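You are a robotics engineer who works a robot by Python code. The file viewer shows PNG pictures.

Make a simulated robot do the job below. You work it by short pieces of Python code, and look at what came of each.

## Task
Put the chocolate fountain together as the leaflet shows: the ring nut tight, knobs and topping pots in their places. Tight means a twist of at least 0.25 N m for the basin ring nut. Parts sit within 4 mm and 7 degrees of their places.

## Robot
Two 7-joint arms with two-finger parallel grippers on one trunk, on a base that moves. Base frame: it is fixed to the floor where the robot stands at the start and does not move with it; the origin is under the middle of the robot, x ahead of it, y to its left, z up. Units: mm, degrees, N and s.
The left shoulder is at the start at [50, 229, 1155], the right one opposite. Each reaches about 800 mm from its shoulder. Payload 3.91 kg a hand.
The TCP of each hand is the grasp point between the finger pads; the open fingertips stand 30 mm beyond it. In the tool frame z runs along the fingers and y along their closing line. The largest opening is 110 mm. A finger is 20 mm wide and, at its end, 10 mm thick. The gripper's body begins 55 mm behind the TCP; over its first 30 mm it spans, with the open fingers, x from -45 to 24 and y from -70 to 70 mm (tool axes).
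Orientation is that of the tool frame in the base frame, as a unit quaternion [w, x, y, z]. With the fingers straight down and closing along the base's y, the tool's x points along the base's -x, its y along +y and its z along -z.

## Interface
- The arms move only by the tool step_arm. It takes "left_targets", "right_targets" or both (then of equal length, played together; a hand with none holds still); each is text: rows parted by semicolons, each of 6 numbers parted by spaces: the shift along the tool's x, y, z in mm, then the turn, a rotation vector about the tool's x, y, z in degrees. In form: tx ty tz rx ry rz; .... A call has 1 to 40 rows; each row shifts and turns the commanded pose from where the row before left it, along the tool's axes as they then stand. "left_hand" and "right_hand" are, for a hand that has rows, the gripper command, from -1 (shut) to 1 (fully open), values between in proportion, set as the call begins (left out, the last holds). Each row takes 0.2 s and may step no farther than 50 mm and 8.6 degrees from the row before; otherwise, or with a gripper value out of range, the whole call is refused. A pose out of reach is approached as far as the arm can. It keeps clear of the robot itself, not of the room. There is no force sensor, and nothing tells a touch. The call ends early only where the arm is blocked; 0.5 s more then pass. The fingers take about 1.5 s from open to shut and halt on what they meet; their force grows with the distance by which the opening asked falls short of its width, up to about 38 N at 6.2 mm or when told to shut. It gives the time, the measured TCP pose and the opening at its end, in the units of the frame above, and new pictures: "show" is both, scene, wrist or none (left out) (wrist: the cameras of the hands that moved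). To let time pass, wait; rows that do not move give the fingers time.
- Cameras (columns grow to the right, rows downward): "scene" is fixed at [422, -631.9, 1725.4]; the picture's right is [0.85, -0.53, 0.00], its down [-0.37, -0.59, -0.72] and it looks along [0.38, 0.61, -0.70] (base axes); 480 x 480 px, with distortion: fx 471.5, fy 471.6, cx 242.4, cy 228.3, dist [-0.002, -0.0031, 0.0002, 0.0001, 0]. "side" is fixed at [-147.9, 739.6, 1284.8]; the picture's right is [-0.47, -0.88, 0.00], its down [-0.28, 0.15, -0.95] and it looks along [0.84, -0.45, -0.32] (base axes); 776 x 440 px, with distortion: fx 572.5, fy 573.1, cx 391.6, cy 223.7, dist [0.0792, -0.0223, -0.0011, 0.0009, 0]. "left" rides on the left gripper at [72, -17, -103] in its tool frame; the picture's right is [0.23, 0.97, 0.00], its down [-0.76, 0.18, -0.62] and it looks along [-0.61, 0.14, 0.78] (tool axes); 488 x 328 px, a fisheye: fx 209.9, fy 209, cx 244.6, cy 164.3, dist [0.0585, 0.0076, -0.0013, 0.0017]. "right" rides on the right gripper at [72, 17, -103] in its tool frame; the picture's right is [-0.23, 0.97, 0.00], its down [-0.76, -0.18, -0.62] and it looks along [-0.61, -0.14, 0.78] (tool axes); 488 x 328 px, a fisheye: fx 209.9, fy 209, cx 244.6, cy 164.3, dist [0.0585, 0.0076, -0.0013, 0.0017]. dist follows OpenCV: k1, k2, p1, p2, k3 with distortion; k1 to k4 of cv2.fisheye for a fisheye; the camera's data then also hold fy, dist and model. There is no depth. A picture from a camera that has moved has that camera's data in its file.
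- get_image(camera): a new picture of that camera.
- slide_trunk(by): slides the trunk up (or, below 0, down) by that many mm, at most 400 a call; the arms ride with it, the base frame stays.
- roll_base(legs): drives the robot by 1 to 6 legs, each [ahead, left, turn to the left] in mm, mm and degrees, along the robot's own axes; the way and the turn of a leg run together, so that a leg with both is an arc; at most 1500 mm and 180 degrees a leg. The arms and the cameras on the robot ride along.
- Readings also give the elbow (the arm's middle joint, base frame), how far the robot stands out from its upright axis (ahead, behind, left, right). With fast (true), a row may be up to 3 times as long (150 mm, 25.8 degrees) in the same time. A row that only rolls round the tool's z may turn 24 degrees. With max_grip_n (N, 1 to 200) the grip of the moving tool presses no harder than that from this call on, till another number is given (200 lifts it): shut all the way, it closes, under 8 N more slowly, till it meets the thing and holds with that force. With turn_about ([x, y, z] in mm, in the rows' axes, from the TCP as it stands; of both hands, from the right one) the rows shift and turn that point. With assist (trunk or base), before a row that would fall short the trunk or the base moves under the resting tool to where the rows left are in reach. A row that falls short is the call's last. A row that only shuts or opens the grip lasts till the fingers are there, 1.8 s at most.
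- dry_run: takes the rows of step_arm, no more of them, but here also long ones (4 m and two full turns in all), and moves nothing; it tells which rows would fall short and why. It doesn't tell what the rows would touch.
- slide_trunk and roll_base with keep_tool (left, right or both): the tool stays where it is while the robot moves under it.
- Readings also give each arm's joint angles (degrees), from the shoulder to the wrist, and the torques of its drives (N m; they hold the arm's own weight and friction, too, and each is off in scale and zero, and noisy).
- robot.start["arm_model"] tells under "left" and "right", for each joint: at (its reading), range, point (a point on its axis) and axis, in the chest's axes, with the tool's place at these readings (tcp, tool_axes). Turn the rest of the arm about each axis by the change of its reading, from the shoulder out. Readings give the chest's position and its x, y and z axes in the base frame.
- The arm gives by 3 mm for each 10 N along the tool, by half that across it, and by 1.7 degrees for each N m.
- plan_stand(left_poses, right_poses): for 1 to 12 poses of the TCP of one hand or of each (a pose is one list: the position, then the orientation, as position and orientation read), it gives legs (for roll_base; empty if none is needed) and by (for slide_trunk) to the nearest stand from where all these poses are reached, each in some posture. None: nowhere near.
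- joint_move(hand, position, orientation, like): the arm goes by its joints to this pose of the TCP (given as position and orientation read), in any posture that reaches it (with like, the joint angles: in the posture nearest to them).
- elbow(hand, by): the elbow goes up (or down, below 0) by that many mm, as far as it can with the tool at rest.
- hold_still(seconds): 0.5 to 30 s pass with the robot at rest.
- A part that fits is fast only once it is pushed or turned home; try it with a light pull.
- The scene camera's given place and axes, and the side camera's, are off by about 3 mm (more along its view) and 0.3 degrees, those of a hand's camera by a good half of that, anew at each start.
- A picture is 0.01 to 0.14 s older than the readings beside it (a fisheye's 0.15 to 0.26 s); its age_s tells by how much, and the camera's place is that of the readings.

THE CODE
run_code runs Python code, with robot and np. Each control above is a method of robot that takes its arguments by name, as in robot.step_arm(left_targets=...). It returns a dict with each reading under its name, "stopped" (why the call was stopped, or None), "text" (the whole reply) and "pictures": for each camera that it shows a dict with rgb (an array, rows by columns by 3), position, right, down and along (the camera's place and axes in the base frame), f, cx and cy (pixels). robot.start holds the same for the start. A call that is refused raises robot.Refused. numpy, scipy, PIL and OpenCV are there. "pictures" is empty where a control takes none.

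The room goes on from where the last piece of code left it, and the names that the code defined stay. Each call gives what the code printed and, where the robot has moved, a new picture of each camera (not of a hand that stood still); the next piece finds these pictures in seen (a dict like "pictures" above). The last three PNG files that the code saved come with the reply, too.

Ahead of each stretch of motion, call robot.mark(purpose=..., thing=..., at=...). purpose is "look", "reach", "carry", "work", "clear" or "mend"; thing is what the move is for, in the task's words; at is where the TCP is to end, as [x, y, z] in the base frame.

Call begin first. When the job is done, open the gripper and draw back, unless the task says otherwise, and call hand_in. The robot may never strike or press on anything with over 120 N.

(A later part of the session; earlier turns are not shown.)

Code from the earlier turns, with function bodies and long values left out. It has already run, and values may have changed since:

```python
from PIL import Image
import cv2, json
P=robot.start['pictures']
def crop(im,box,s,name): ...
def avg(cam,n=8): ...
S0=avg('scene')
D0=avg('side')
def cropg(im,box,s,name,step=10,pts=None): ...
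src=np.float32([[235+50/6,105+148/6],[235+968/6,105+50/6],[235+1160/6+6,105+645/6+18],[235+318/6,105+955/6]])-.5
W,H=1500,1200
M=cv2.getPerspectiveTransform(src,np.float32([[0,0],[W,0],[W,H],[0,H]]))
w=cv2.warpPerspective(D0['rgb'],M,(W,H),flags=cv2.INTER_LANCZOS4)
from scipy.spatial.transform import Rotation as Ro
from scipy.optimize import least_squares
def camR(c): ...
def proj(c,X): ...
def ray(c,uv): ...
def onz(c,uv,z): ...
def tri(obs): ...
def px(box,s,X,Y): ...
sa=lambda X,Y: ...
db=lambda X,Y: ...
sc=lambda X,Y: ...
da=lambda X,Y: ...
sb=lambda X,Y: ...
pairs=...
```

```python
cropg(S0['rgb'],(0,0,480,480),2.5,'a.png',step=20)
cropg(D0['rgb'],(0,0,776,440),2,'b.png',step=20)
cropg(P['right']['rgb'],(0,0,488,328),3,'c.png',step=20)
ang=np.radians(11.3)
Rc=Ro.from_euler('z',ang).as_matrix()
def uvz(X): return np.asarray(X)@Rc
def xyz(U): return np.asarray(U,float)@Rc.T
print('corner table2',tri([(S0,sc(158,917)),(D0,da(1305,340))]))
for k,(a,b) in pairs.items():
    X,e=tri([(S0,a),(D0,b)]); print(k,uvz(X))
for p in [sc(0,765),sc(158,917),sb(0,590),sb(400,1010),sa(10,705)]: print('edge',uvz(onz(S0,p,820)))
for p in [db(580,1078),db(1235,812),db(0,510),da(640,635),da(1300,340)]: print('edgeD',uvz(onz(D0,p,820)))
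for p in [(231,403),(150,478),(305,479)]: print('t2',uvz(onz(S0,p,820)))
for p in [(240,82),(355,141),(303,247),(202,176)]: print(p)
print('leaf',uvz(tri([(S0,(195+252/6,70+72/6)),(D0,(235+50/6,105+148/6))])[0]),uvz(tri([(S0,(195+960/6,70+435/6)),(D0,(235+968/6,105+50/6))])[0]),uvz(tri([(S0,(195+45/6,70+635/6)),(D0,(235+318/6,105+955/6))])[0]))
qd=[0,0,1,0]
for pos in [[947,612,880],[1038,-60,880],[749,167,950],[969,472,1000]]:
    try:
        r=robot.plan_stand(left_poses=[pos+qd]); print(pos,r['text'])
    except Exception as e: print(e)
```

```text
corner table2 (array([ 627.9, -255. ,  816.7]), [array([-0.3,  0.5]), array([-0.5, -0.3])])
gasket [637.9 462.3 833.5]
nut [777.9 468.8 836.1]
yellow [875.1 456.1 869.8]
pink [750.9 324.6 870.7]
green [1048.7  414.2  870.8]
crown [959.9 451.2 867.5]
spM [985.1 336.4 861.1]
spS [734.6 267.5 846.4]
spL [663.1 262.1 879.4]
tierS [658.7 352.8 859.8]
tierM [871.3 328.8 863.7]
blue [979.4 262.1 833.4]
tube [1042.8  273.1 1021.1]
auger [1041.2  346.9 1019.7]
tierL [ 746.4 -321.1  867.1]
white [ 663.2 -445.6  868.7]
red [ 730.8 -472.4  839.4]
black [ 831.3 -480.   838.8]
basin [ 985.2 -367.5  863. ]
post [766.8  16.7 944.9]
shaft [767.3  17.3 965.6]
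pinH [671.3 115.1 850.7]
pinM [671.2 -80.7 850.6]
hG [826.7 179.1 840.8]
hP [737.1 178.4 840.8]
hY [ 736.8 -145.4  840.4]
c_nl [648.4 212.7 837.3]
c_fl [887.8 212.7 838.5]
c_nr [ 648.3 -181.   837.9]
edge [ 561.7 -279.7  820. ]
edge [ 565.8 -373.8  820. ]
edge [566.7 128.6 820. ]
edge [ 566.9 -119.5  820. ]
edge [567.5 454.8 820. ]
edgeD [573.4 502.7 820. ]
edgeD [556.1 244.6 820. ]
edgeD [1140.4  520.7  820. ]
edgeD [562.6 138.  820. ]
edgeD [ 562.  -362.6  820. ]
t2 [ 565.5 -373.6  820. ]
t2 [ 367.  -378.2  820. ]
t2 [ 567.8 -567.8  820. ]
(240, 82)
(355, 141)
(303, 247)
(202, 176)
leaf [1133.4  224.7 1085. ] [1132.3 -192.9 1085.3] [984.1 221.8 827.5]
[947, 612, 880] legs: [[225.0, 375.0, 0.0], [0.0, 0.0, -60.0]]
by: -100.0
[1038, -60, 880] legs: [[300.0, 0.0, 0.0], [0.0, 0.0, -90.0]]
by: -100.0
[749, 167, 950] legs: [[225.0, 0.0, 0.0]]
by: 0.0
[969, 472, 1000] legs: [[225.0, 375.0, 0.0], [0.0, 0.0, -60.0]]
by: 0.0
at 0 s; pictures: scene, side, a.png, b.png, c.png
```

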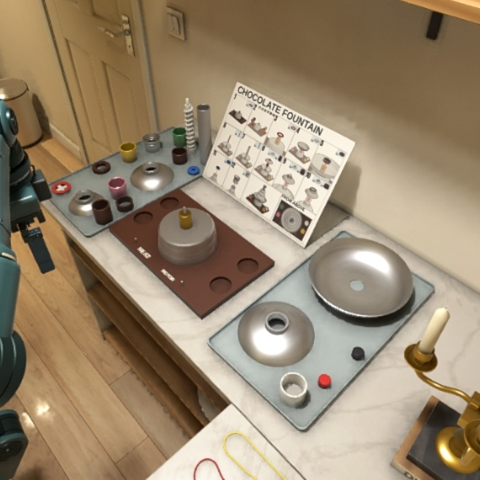

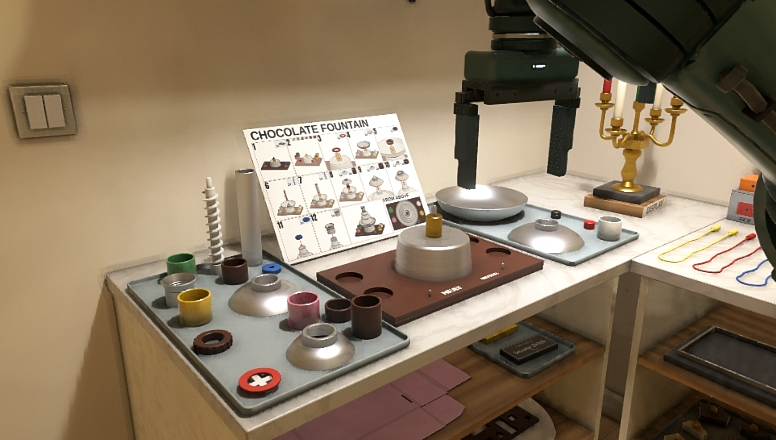

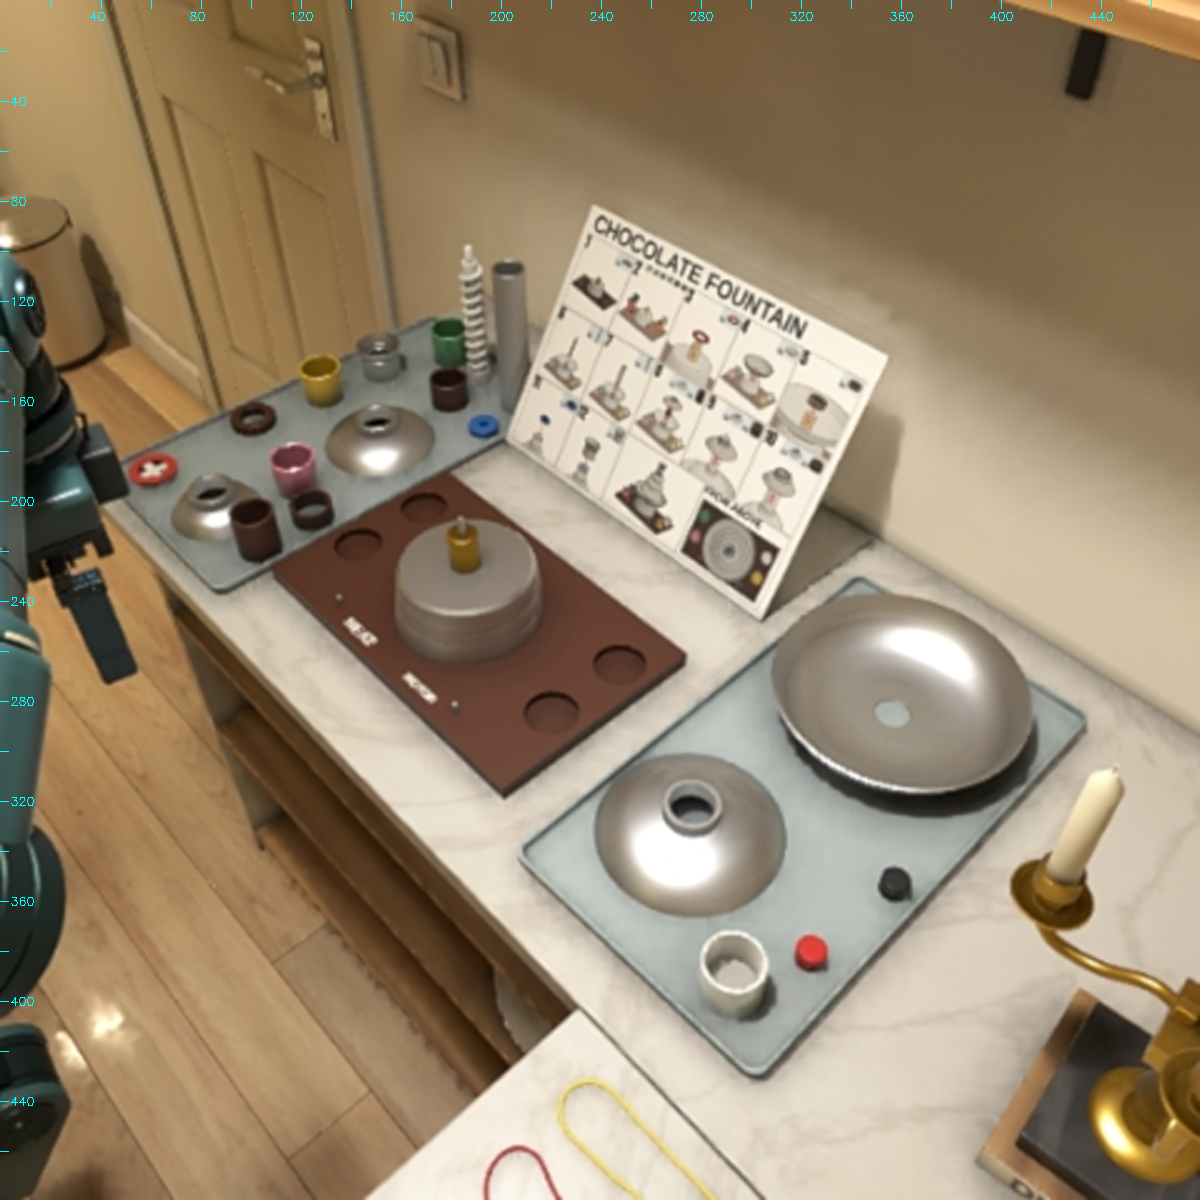

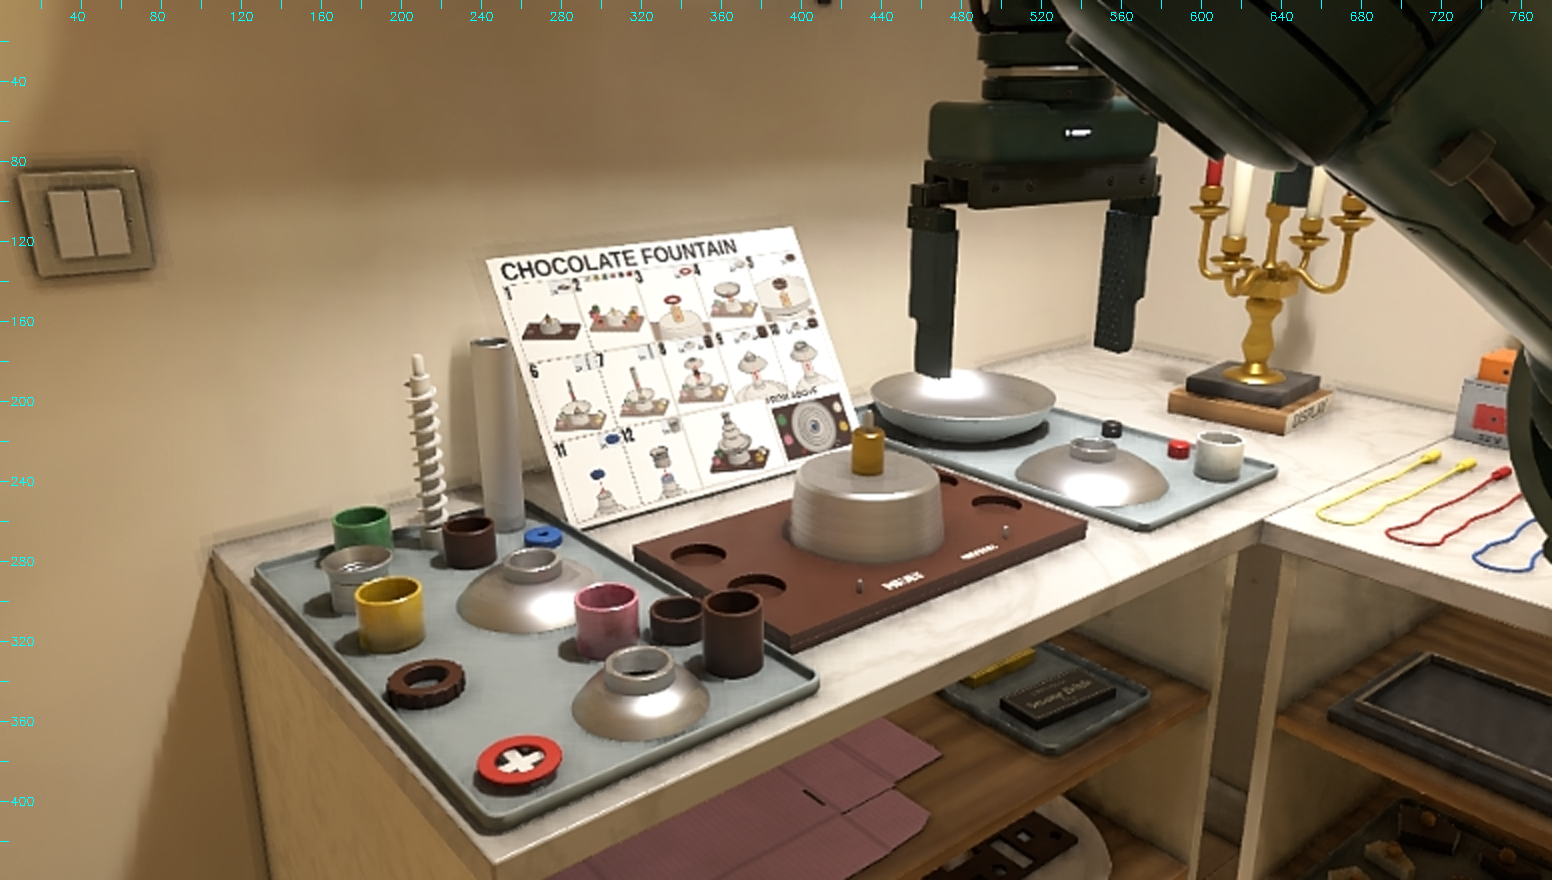

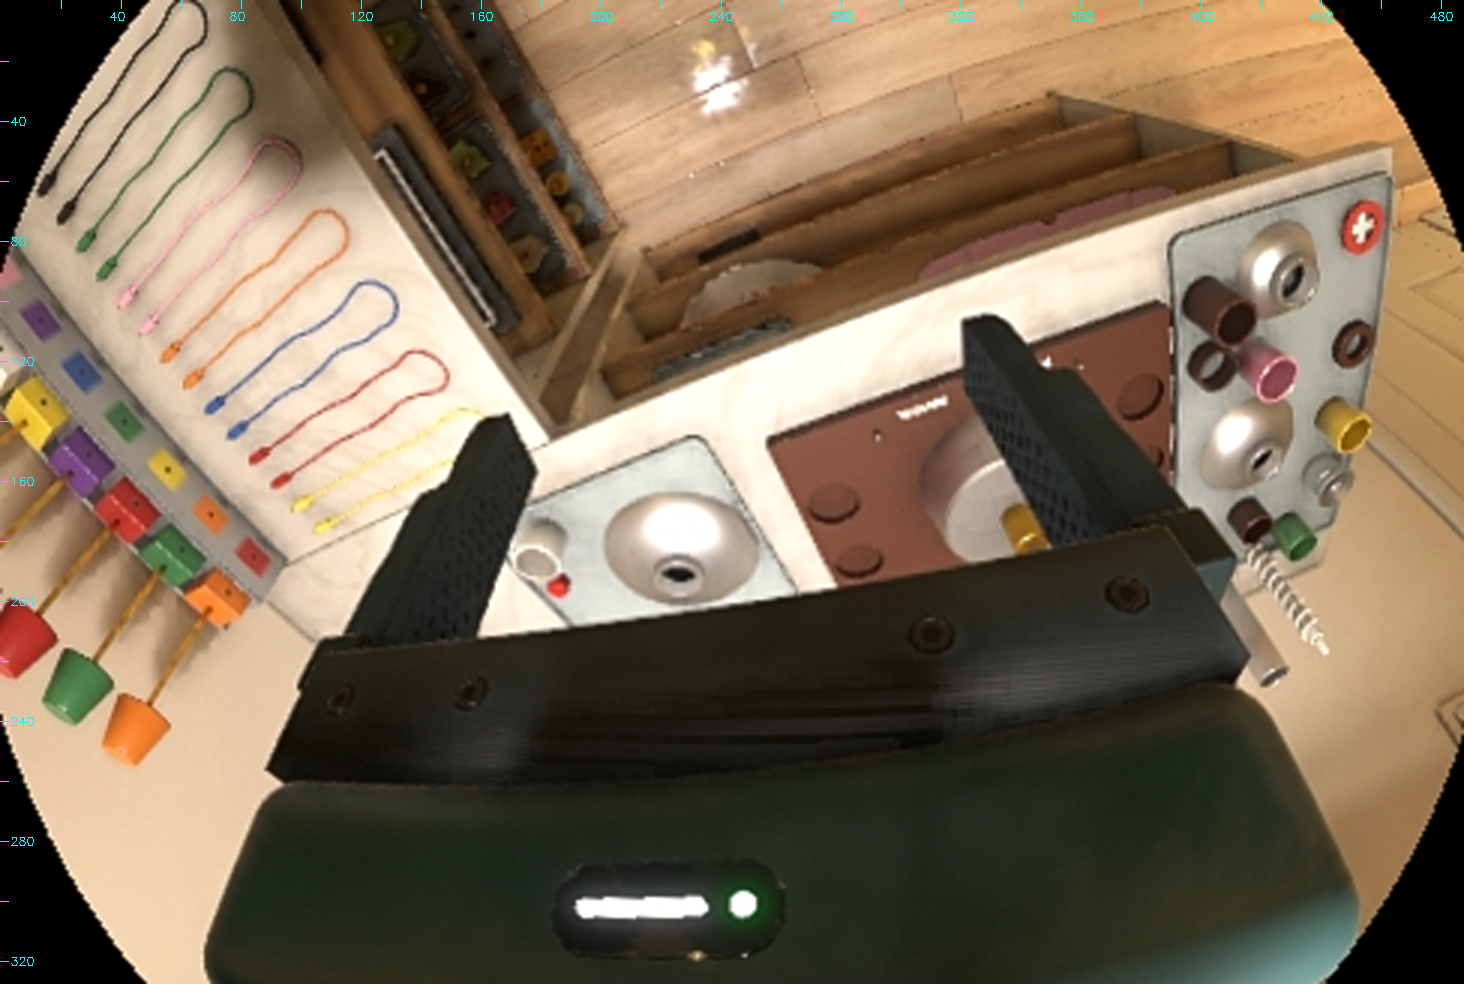

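```python
import time
print('foot',uvz(onz(P['right'],(351,31),0)),uvz(onz(S0,(104,338),0)), uvz(onz(P['right'],(207,76),0)),uvz(onz(P['right'],(175,15),0)))
def quat(R):
    q=Ro.from_matrix(R).as_quat(); return [float(q[3]),float(q[0]),float(q[1]),float(q[2])]
def qmat(q): return Ro.from_quat([q[1],q[2],q[3],q[0]]).as_matrix()
Rdown=np.diag([-1.,1,-1])
res=set()
t0=time.time()
for u in [860,900,940,1000]:
  for v in [-50,80,200]:
    for both in [True]:
        l=list(xyz([u,v+200,900]))+quat(Rc@Rdown); r_=list(xyz([u,v-200,900]))+quat(Rc@Rdown)
        try:
            r=robot.plan_stand(left_poses=[l],right_poses=[r_]); 
            lg=r.get('legs')
            print(u,v,r['text'].replace('\n',' '), uvz([lg[0][0],lg[0][1],0]) if lg else None)
        except Exception as e: print(e)
        if time.time()-t0>100: break
print(time.time()-t0)
```

```text
foot [616.3 511.4   0. ] [613.  502.4   0. ] [ 547.9 -426.2    0. ] [ 125.5 -414.1    0. ]
860 -50 legs: [[300.0, 0.0, 0.0], [0.0, 0.0, 15.0]] by: -100.0 [294.2 -58.8   0. ]
860 80 legs: [[300.0, 0.0, 0.0], [0.0, 0.0, 15.0]] by: -100.0 [294.2 -58.8   0. ]
860 200 legs: [[225.0, 375.0, 0.0]] by: -100.0 [294.1 323.6   0. ]
900 -50 legs: [[300.0, 0.0, 0.0], [0.0, 0.0, 15.0]] by: -100.0 [294.2 -58.8   0. ]
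900 80 legs: None by: None None
900 200 legs: None by: None None
940 -50 legs: None by: None None
940 80 legs: None by: None None
940 200 legs: None by: None None
1000 -50 legs: None by: None None
1000 80 legs: None by: None None
1000 200 legs: None by: None None
5.483032703399658
at 0 s; pictures: scene, side
```

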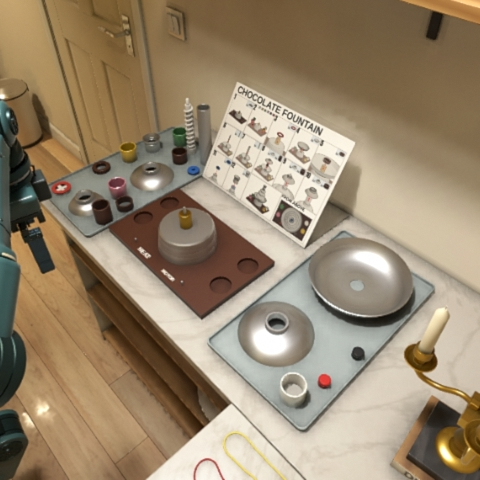

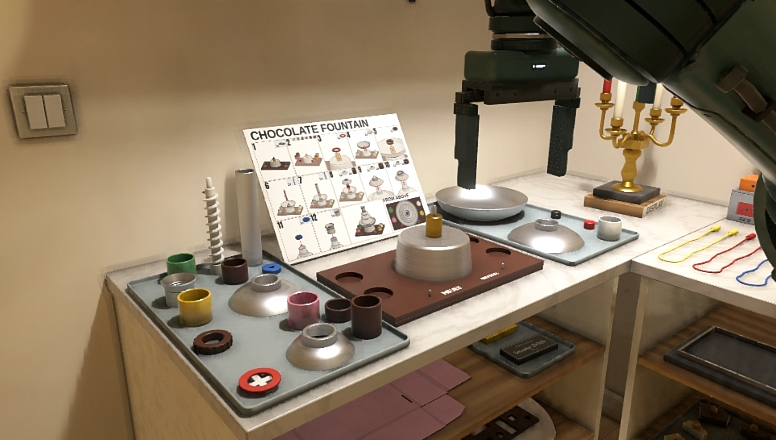

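```python
AM=robot.start['arm_model']
def rotm(a,t):
    K=np.array([[0,-a[2],a[1]],[a[2],0,-a[0]],[-a[1],a[0],0]]); return np.eye(3)+np.sin(t)*K+(1-np.cos(t))*K@K
ARM={}
for h in ('left','right'):
    m=AM[h]; ax=np.array(m['axis']); ax/=np.linalg.norm(ax,axis=1)[:,None]
    Rt=np.array(m['tool_axes']).T; u_,s_,vt_=np.linalg.svd(Rt)
    ARM[h]=dict(q0=np.radians(m['at']),lim=np.radians(m['range']),p=np.array(m['point']),a=ax,tcp=np.array(m['tcp']),R=u_@vt_)
def fk(h,q):
    A=ARM[h];R=np.eye(3);t=np.zeros(3);ps=[];axs=[]
    for i in range(7):
        ps.append(R@A['p'][i]+t);axs.append(R@A['a'][i])
        Ri=rotm(A['a'][i],q[i]-A['q0'][i]); t=R@(A['p'][i]-Ri@A['p'][i])+t; R=R@Ri
    return R@A['tcp']+t,R@A['R'],np.array(ps),np.array(axs)
def rv(R): return Ro.from_matrix(R).as_rotvec()
def ik(h,p,R,q,it=60,null=0.05):
    A=ARM[h];q=np.array(q,float);mid=A['lim'].mean(1);half=(A['lim'][:,1]-A['lim'][:,0])/2
    for k in range(it):
        t,Rq,ps,axs=fk(h,q); e=np.r_[(p-t)/300,rv(R@Rq.T)]
        J=np.vstack([np.cross(axs,t-ps).T/300,axs.T])
        Ji=J.T@np.linalg.inv(J@J.T+1e-3*np.eye(6))
        x=(q-mid)/half; g=-(x**5)*3-0.1*x
        dq=Ji@e+(null if k<it-8 else 0)*(np.eye(7)-Ji@J)@g
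        n=np.abs(dq).max(); dq*=min(1,.3/max(n,1e-9))
        q=np.clip(q+dq,A['lim'][:,0],A['lim'][:,1])
    t,Rq,ps,axs=fk(h,q)
    return q,np.linalg.norm(p-t),np.degrees(np.linalg.norm(rv(R@Rq.T))),ps
for h in ARM:
    t,R,ps,axs=fk(h,np.zeros(7)); print(h,t,R,ps,axs,sep='\n')
    qq=np.zeros(7);qq[3]=np.radians(2); 
    print(max(np.linalg.norm(fk(h,np.r_[0,0,0,np.radians(a),0,0,0])[2][5]-ps[1]) for a in range(2,30)),[ (a,round(np.linalg.norm(fk(h,np.r_[0,0,0,np.radians(a),0,0,0])[2][5]-ps[1]))) for a in (2,10,20,30,45,90,120,144)])
print(robot.start['left_position'],robot.start['left_orientation'],robot.start['chest axes'])

def circ(c,r,z=None,a=None,n=72):
    if a is None: a=np.linspace(0,2*np.pi,n,endpoint=False)
    zz=c[2] if z is None else z
    return np.stack([c[0]+r*np.cos(a),c[1]+r*np.sin(a),np.full(len(a),zz,float)],-1)
from scipy.ndimage import map_coordinates, gaussian_filter
def fimg(c):
    if 'g' not in c:
        f=c.get('f32'); f=c['rgb'].astype(np.float32) if f is None else f
        c['g']=np.sqrt(np.maximum(f,0))*16 if c.get('gam') else f
    return c['g']
def edges(c,uv,nrm,k=2.5,sig=None,pol=None):
    g=fimg(c); s=np.arange(-k-1,k+1.01,.25); tn=np.stack([-nrm[:,1],nrm[:,0]],-1)
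    prof=0
    for o in (-.8,0,.8):
        pts=uv[:,None,:]+s[None,:,None]*nrm[:,None,:]+o*tn[:,None,:]
        prof=prof+np.stack([map_coordinates(g[...,ch],[pts[...,1],pts[...,0]],order=1,mode='nearest') for ch in range(3)],-1)/3
    d=(prof[:,4:]-prof[:,:-4]); ss=s[2:-2]
    if pol is None: m=np.linalg.norm(d,axis=-1)
    else: m=np.maximum(d@np.asarray(pol,float),0)
    from scipy.ndimage import gaussian_filter1d
    m=gaussian_filter1d(m,1.5,axis=1)
    w=m*np.exp(-.5*(ss/(sig or k*1.2))**2)
    loc=np.zeros_like(m,bool); loc[:,1:-1]=(m[:,1:-1]>=m[:,:-2])&(m[:,1:-1]>=m[:,2:])
    w=np.where(loc,w,0); i=np.clip(w.argmax(1),1,len(ss)-2); r=np.arange(len(i))
    a,b,cc=m[r,i-1],m[r,i],m[r,i+1]; den=a-2*b+cc
    off=ss[i]+.25*np.clip(np.where(np.abs(den)>1e-6,.5*(a-cc)/np.where(np.abs(den)>1e-6,den,1),0),-1,1)
    st=np.where(w.max(1)>0,b,0)
    return uv+off[:,None]*nrm,st
```

```text
left
[  50.   229.  -800.1]
[[-1. -0. -0.]
 [-0.  1. -0.]
 [ 0. -0. -1.]]
[[  50.   164.6    0. ]
 [  50.   229.     0. ]
 [  50.   229.   -93. ]
 [  70.   229.  -310.1]
 [  50.1  229.  -406. ]
 [  50.   228.9 -610.1]
 [  50.   228.9 -665.1]]
[[ 0. -1.  0.]
 [ 1.  0. -0.]
 [ 0.  0.  1.]
 [ 0. -1.  0.]
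 [ 0.  0.  1.]
 [ 0. -1.  0.]
 [ 0.  0.  1.]]
611.3876049000372 [(2, 611), (10, 611), (20, 608), (30, 600), (45, 579), (90, 460), (120, 340), (144, 227)]
right
[  50. -229. -800.]
[[-1. -0. -0.]
 [-0.  1. -0.]
 [ 0. -0. -1.]]
[[  50.  -164.6    0. ]
 [  50.  -229.     0. ]
 [  50.  -229.   -93. ]
 [  70.  -229.  -310. ]
 [  50.1 -229.  -405.9]
 [  50.  -228.9 -610. ]
 [  50.  -228.9 -665. ]]
[[ 0. -1.  0.]
 [-1.  0.  0.]
 [-0.  0. -1.]
 [ 0. -1. -0.]
 [-0.  0. -1.]
 [ 0. -1.  0.]
 [-0. -0. -1.]]
611.2835446914293 [(2, 611), (10, 611), (20, 608), (30, 600), (45, 579), (90, 460), (120, 340), (144, 227)]
[319.9, 345.8, 1164.0] [0.0, 0.0, 1.0, -0.001] [[1.0, 0.0, 0.0], [0.0, 1.0, 0.0], [0.0, 0.0, 1.0]]
at 0 s; pictures: none, as the robot has not moved
```

```python
def val(p,e):
    return eval(e,{},p) if isinstance(e,str) else e
def featpts(c,p,f,n=48):
    # f: (kind, r, z[, extra]); returns 3d points and 3d tangents
    kind=f[0]; cx,cy=p['x'],p['y']
    a0=np.arctan2(c['position'][1]-p['y0'],c['position'][0]-p['x0'])
    if kind in('all','near','far','arc'):
        r,z=val(p,f[1]),val(p,f[2])
        if kind=='all': a=np.linspace(0,2*np.pi,n,endpoint=False)
        elif kind=='arc': a=a0+np.radians(np.linspace(f[3],f[4],max(4,int(n*abs(f[4]-f[3])/360))))
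        else:
            w=np.radians(f[3] if len(f)>3 else 75); a=a0+np.linspace(-w,w,max(5,int(n*w/np.pi)))+(np.pi if kind=='far' else 0)
        X=circ([cx,cy,z],r,a=a); T=np.stack([-np.sin(a),np.cos(a),0*a],-1)
    elif kind in('sil','silL','silR'):
        r=val(p,f[1]); z=np.linspace(val(p,f[2]),val(p,f[3]),f[4] if len(f)>4 else 8)
        d=np.hypot(c['position'][1]-cy,c['position'][0]-cx); b=np.arccos(min(r/d,.999)); a1=np.arctan2(c['position'][1]-cy,c['position'][0]-cx)
        sg={'sil':(1,-1),'silL':(-1,),'silR':(1,)}[kind]
        X=np.concatenate([np.stack([cx+r*np.cos(a1+s*b)+0*z,cy+r*np.sin(a1+s*b)+0*z,z],-1) for s in sg]); T=np.tile([0,0,1.],(len(X),1))
    if 'tx' in p:
        X=X+(X[:,2:3]-p.get('zt',0))*np.array([p['tx'],p['ty'],0])*np.pi/180
        X[:,2]-=((X[:,0]-cx)*p['tx']+(X[:,1]-cy)*p['ty'])*np.pi/180
    return X,T
def inmask(c,uv):
    H,W=c['rgb'].shape[:2]
    ok=(uv[:,0]>3)&(uv[:,0]<W-4)&(uv[:,1]>3)&(uv[:,1]<H-4)
    if c.get('mask') is not None:
        i=np.clip(np.round(uv).astype(int),0,[W-1,H-1]); ok&=~c['mask'][i[:,1],i[:,0]]
    return ok
def fit(p,free,views,ks=(3,2,1.5),thr=8,prior=None,verbose=True,n=48):
    p=dict(p); p['x0'],p['y0']=p['x'],p['y']; pin=dict(p)
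    for k in ks:
        obs=[]
        for c,fs in views:
            for f in fs:
                X,T=featpts(c,p,f,n); uv=proj(c,X); t=proj(c,X+T*.1)-uv; t/=np.linalg.norm(t,axis=1)[:,None]+1e-12
                nr=np.stack([t[:,1],-t[:,0]],-1); e,st=edges(c,uv,nr,k); ok=(st>thr)&inmask(c,uv)
                obs.append((c,f,e,nr,ok,np.minimum(1,st/(3*thr))))
        def res(x):
            q=dict(p); q.update(zip(free,x)); o=[]
            for c,f,e,nr,ok,w in obs:
                o.append((((proj(c,featpts(c,q,f,n)[0])-e)*nr).sum(1)*w)[ok])
            o.append(np.array([(q[a]-pin[a])/(prior or {}).get(a,30)*.3 for a in free]))
            return np.concatenate(o)
        s=least_squares(res,[p[a] for a in free],loss='cauchy',f_scale=.35)
        p.update(zip(free,s.x))
    p['_obs']=obs; p['_med']=float(np.median(np.abs(s.fun))); 
    if verbose: print({a:round(float(p[a]),1) for a in free},'uv',uvz([p['x'],p['y'],0])[:2],'n',len(s.fun),'med %.2f'%p['_med'])
    return p
def ovl(c,p,fs,n=48): return [proj(c,featpts(c,dict(p,x0=p['x'],y0=p['y']),f,n)[0]) for f in fs]
T0={k:tri([(S0,a),(D0,b)])[0] for k,(a,b) in pairs.items()}
ZT=823.
F={};FS={}
def go(name,extra,free,fs,fs2=None,**kw):
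    X=T0[name]; p=dict(x=X[0],y=X[1],z=X[2],zb=ZT,**extra)
    print(name,end=' '); F[name]=fit(p,free,[(S0,fs),(D0,fs2 or fs)],**kw); FS[name]=(fs,fs2 or fs)
cyl=[('far','r','z',85),('near','r','zb',70),('sil','r','zb+4','z-4')]
for k,r in [('yellow',25),('pink',25),('white',25),('green',25),('spL',22),('spM',22),('spS',22),('nut',28),('red',13),('black',13),('blue',18),('tube',19)]:
    go(k,dict(r=r),['x','y','z','r','zb'],cyl if k not in('nut','blue') else cyl[:2]+[('near','r','z')],prior={'zb':3})
go('gasket',dict(r=28,ri=17),['x','y','z','r','ri'],[('far','r','z',90),('near','r','z-3',80),('all','ri','z')])
for k,R in [('tierS',45),('tierM',62),('tierL',80)]:
    go(k,dict(r=22,R=R,h=12),['x','y','z','r','R','h','zb'],[('far','r','z',85),('near','r','z-h',70),('near','R','zb',90)],prior={'zb':3},ks=(5,3,2,1.5))
go('basin',dict(R=112,rh=16,zh=825),['x','y','z','R','rh','zh'],[('all','R','z'),('all','rh','zh')],[('all','R','z')],ks=(5,3,2,1.5),n=96)
go('post',dict(r=15,z1=905,R=62,R2=68,z2=840),['x','y','z','r','z1','R','R2'],[('far','r','z',85),('near','r','z1',70),('sil','r','z1+4','z-4'),('far','R','z1',80),('near','R2','z2',80)],ks=(5,3,2,1.5))
T0['hW']=xyz([827,-145,840.5])
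for k in ('hG','hP','hY','hW'): go(k,dict(r=26),['x','y','z','r'],[('all','r','z')],[('all','r','z')] if k!='hW' else [('arc','r','z',90,170)])
go('crown',dict(r=21,R=27),['x','y','z','r','R'],[('far','R','z',95),('near','r','zb',70),('sil','r','zb+4','zb+22')])
a=sum([ovl(S0,F[k],FS[k][0]) for k in F],[]); b=sum([ovl(D0,F[k],FS[k][1]) for k in F],[])
cropg(S0['rgb'],(40,85,240,275),6,'a.png',pts=a)
cropg(D0['rgb'],(140,155,490,410),4,'b.png',pts=b)
cropg(S0['rgb'],(200,220,450,440),4,'c.png',pts=a)
```

```text
yellow {'x': 767.7, 'y': 618.8, 'z': 870.0, 'r': 24.2, 'zb': 824.9} uv [874.  456.4] n 114 med 0.32
pink {'x': 672.2, 'y': 465.1, 'z': 868.7, 'r': 24.6, 'zb': 824.3} uv [750.3 324.4] n 104 med 0.34
white {'x': 738.3, 'y': -308.2, 'z': 867.0, 'r': 24.4, 'zb': 822.2} uv [ 663.6 -446.9] n 114 med 0.25
green {'x': 943.2, 'y': 608.9, 'z': 873.5, 'r': 21.7, 'zb': 826.0} uv [1044.2  412.3] n 110 med 0.28
spL {'x': 597.5, 'y': 387.3, 'z': 877.2, 'r': 23.5, 'zb': 824.2} uv [661.8 262.7] n 116 med 0.12
spM {'x': 899.7, 'y': 523.2, 'z': 860.5, 'r': 23.5, 'zb': 825.4} uv [984.7 336.8] n 116 med 0.14
spS {'x': 666.9, 'y': 406.0, 'z': 845.9, 'r': 23.3, 'zb': 824.1} uv [733.5 267.4] n 116 med 0.19
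nut {'x': 670.6, 'y': 612.2, 'z': 837.8, 'r': 27.4, 'zb': 825.6} uv [777.5 468.9] n 122 med 0.19
red {'x': 809.1, 'y': -320.7, 'z': 840.2, 'r': 12.6, 'zb': 823.4} uv [ 730.5 -473. ] n 117 med 0.18
black {'x': 910.1, 'y': -308.0, 'z': 839.9, 'r': 12.3, 'zb': 823.7} uv [ 832.1 -480.3] n 115 med 0.16
blue {'x': 909.5, 'y': 447.9, 'z': 833.9, 'r': 19.3, 'zb': 826.2} uv [979.7 261. ] n 124 med 0.21
tube {'x': 967.8, 'y': 471.0, 'z': 1020.4, 'r': 19.9, 'zb': 825.5} uv [1041.3  272.3] n 103 med 0.22
gasket {'x': 534.4, 'y': 578.5, 'z': 834.8, 'r': 27.7, 'ri': 16.4} uv [637.4 462.6] n 172 med 0.25
tierS {'x': 576.5, 'y': 474.5, 'z': 859.4, 'r': 25.9, 'R': 51.9, 'h': 13.6, 'zb': 824.6} uv [658.3 352.3] n 127 med 0.19
tierM {'x': 788.7, 'y': 493.9, 'z': 868.7, 'r': 16.0, 'R': 68.0, 'h': 9.8, 'zb': 826.2} uv [870.2 329.8] n 126 med 0.20
tierL {'x': 795.5, 'y': -167.9, 'z': 866.5, 'r': 25.4, 'R': 85.6, 'h': 14.2, 'zb': 824.4} uv [ 747.1 -320.5] n 135 med 0.17
basin {'x': 1037.9, 'y': -162.6, 'z': 868.2, 'R': 121.9, 'rh': 15.8, 'zh': 825.6} uv [ 985.9 -362.9] n 288 med 0.12
post {'x': 748.7, 'y': 166.9, 'z': 945.3, 'r': 15.2, 'z1': 904.6, 'R': 66.9, 'R2': 73.2} uv [766.9  16.9] n 196 med 0.16
hG {'x': 775.8, 'y': 337.9, 'z': 840.1, 'r': 26.3} uv [827.  179.3] n 92 med 0.08
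hP {'x': 687.9, 'y': 320.0, 'z': 839.9, 'r': 26.2} uv [737.3 179. ] n 85 med 0.08
hY {'x': 751.2, 'y': 2.7, 'z': 839.2, 'r': 26.5} uv [ 737.2 -144.6] n 87 med 0.10
hW {'x': 839.3, 'y': 20.3, 'z': 839.7, 'r': 26.6} uv [ 827.  -144.6] n 61 med 0.05
crown {'x': 852.4, 'y': 630.8, 'z': 869.6, 'r': 24.0, 'R': 27.2} uv [959.5 451.5] n 108 med 0.15
at 0 s; pictures: a.png, b.png, c.png
```

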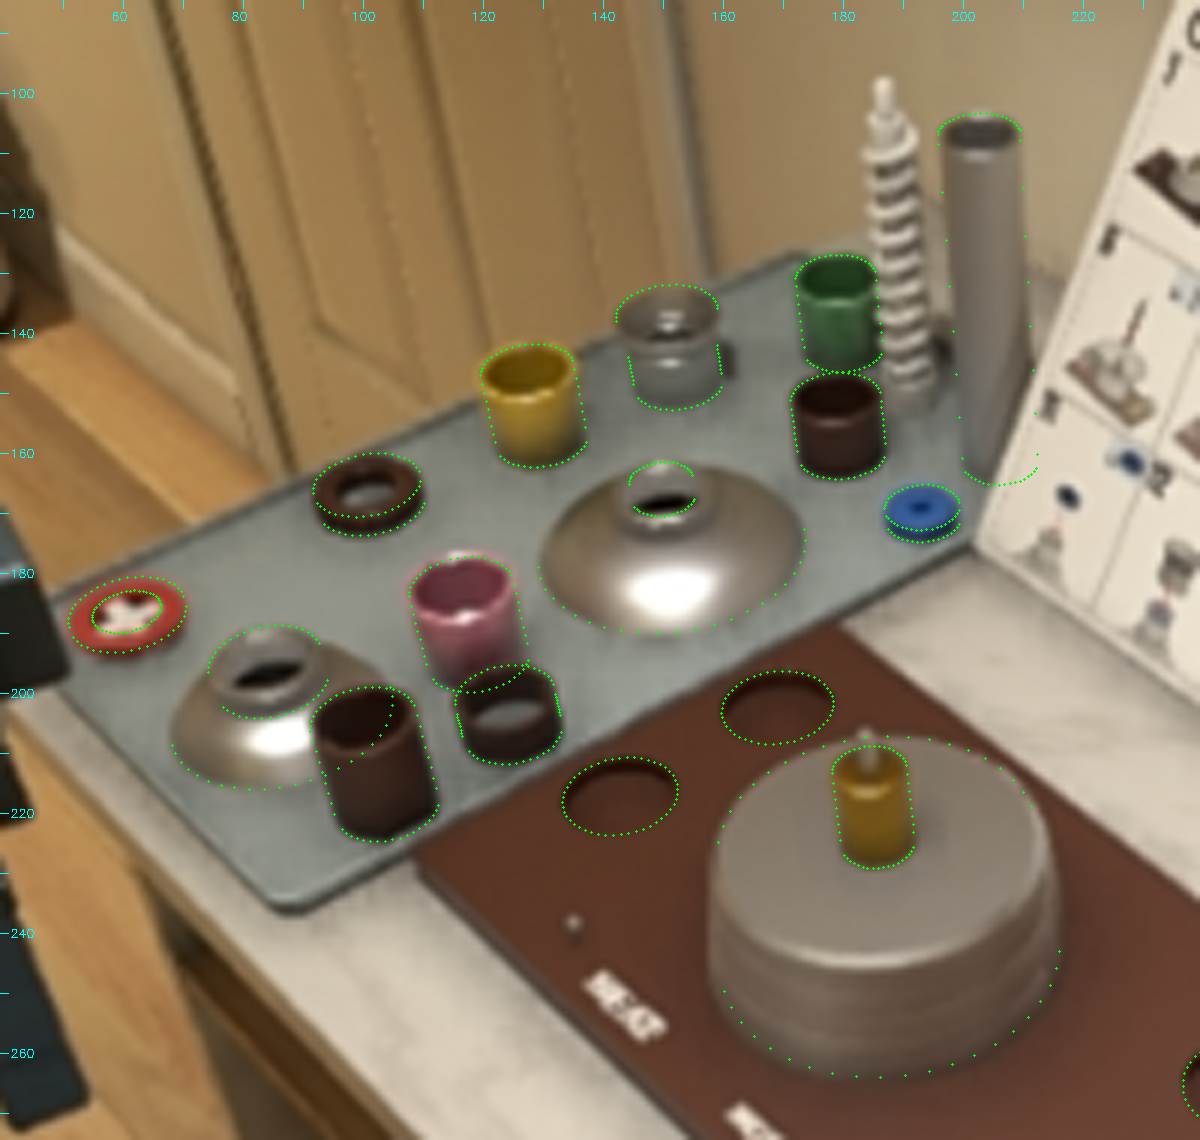

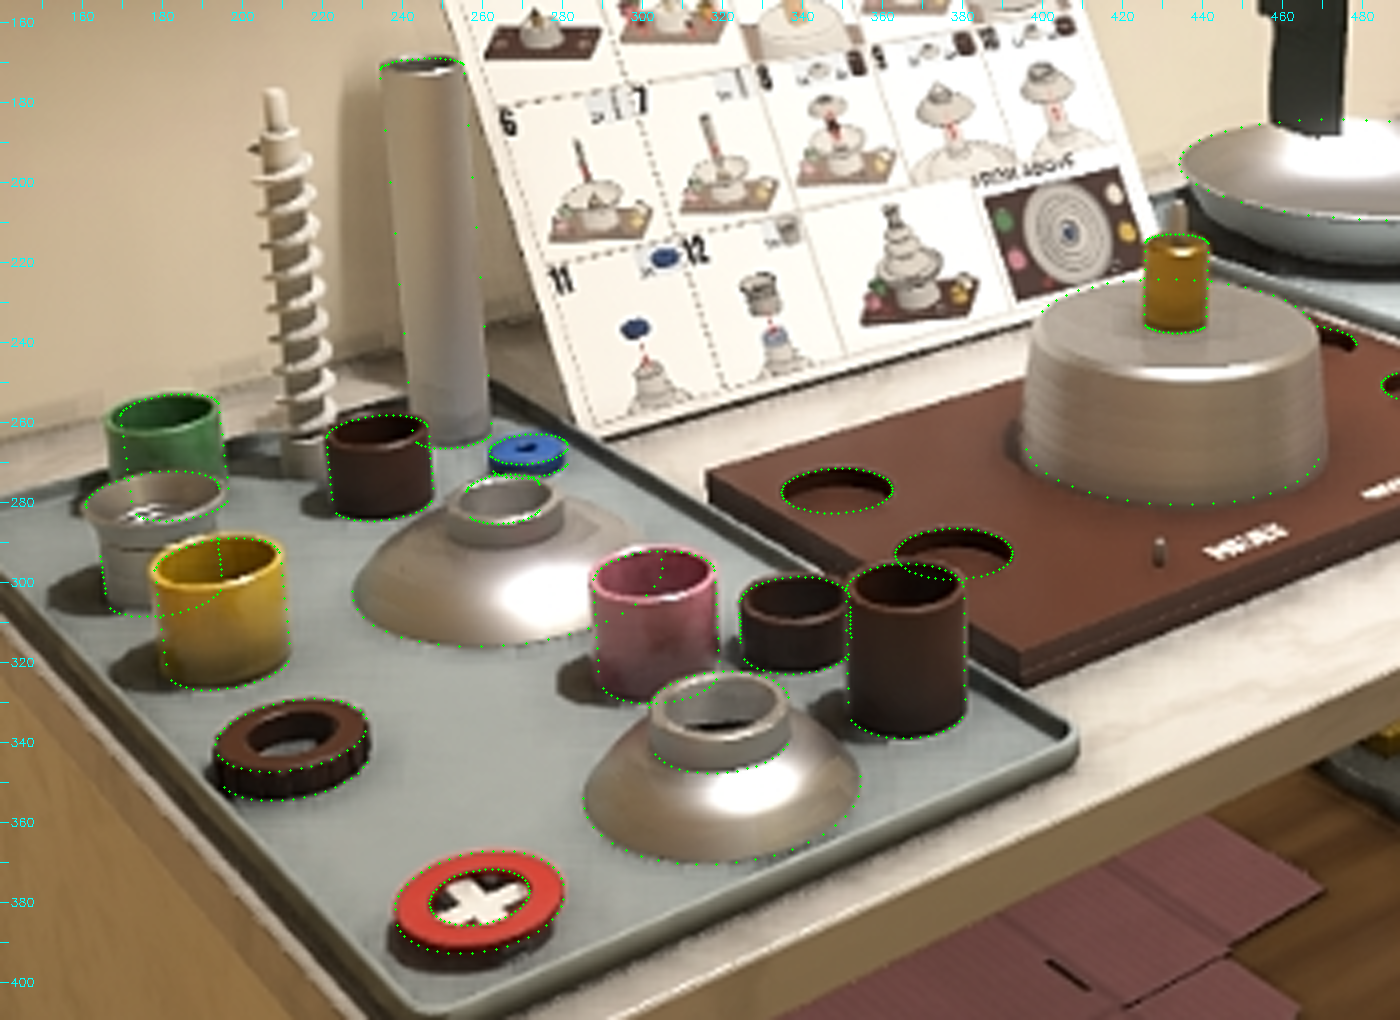

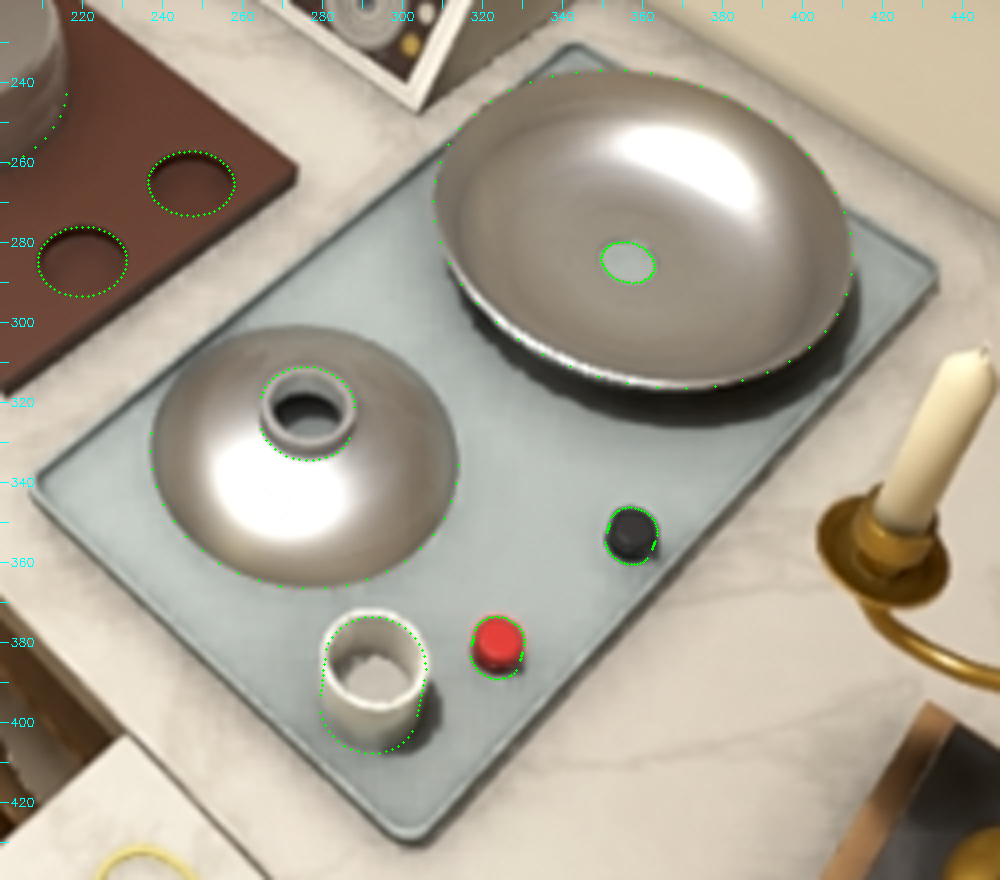

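```python
ST=robot.start
def pose(h,r=None):
    r=r or ST; return np.array(r[h+'_position'],float),qmat(r[h+'_orientation'])
def boxpts(lo,hi,n=12):
    out=[]
    for ax in range(3):
        o=[a for a in range(3) if a!=ax]
        for s0 in (lo,hi):
            for s1 in (lo,hi):
                X=np.zeros((n,3));X[:,ax]=np.linspace(lo[ax],hi[ax],n);X[:,o[0]]=s0[o[0]];X[:,o[1]]=s1[o[1]];out.append(X)
    return np.concatenate(out)
def handwire(w):
    return np.concatenate([boxpts([-10,w/2,-55],[10,w/2+10,30]),boxpts([-10,-w/2-10,-55],[10,-w/2,30]),boxpts([-45,-70,-85],[24,70,-55],24)])
p,R=pose('right'); Wp=handwire(110)@R.T+p
cam=np.array([[72,17,-103]])@R.T+p
cropg(D0['rgb'],(430,0,610,200),6,'a.png',pts=[proj(D0,Wp),proj(D0,cam)])
cropg(S0['rgb'],(0,90,90,290),6,'b.png',pts=[proj(S0,Wp),proj(S0,cam)])
cropg(P['right']['rgb'],(70,80,440,300),4,'c.png',pts=[proj(P['right'],Wp)])
```

```text
at 0 s; pictures: a.png, b.png, c.png
```

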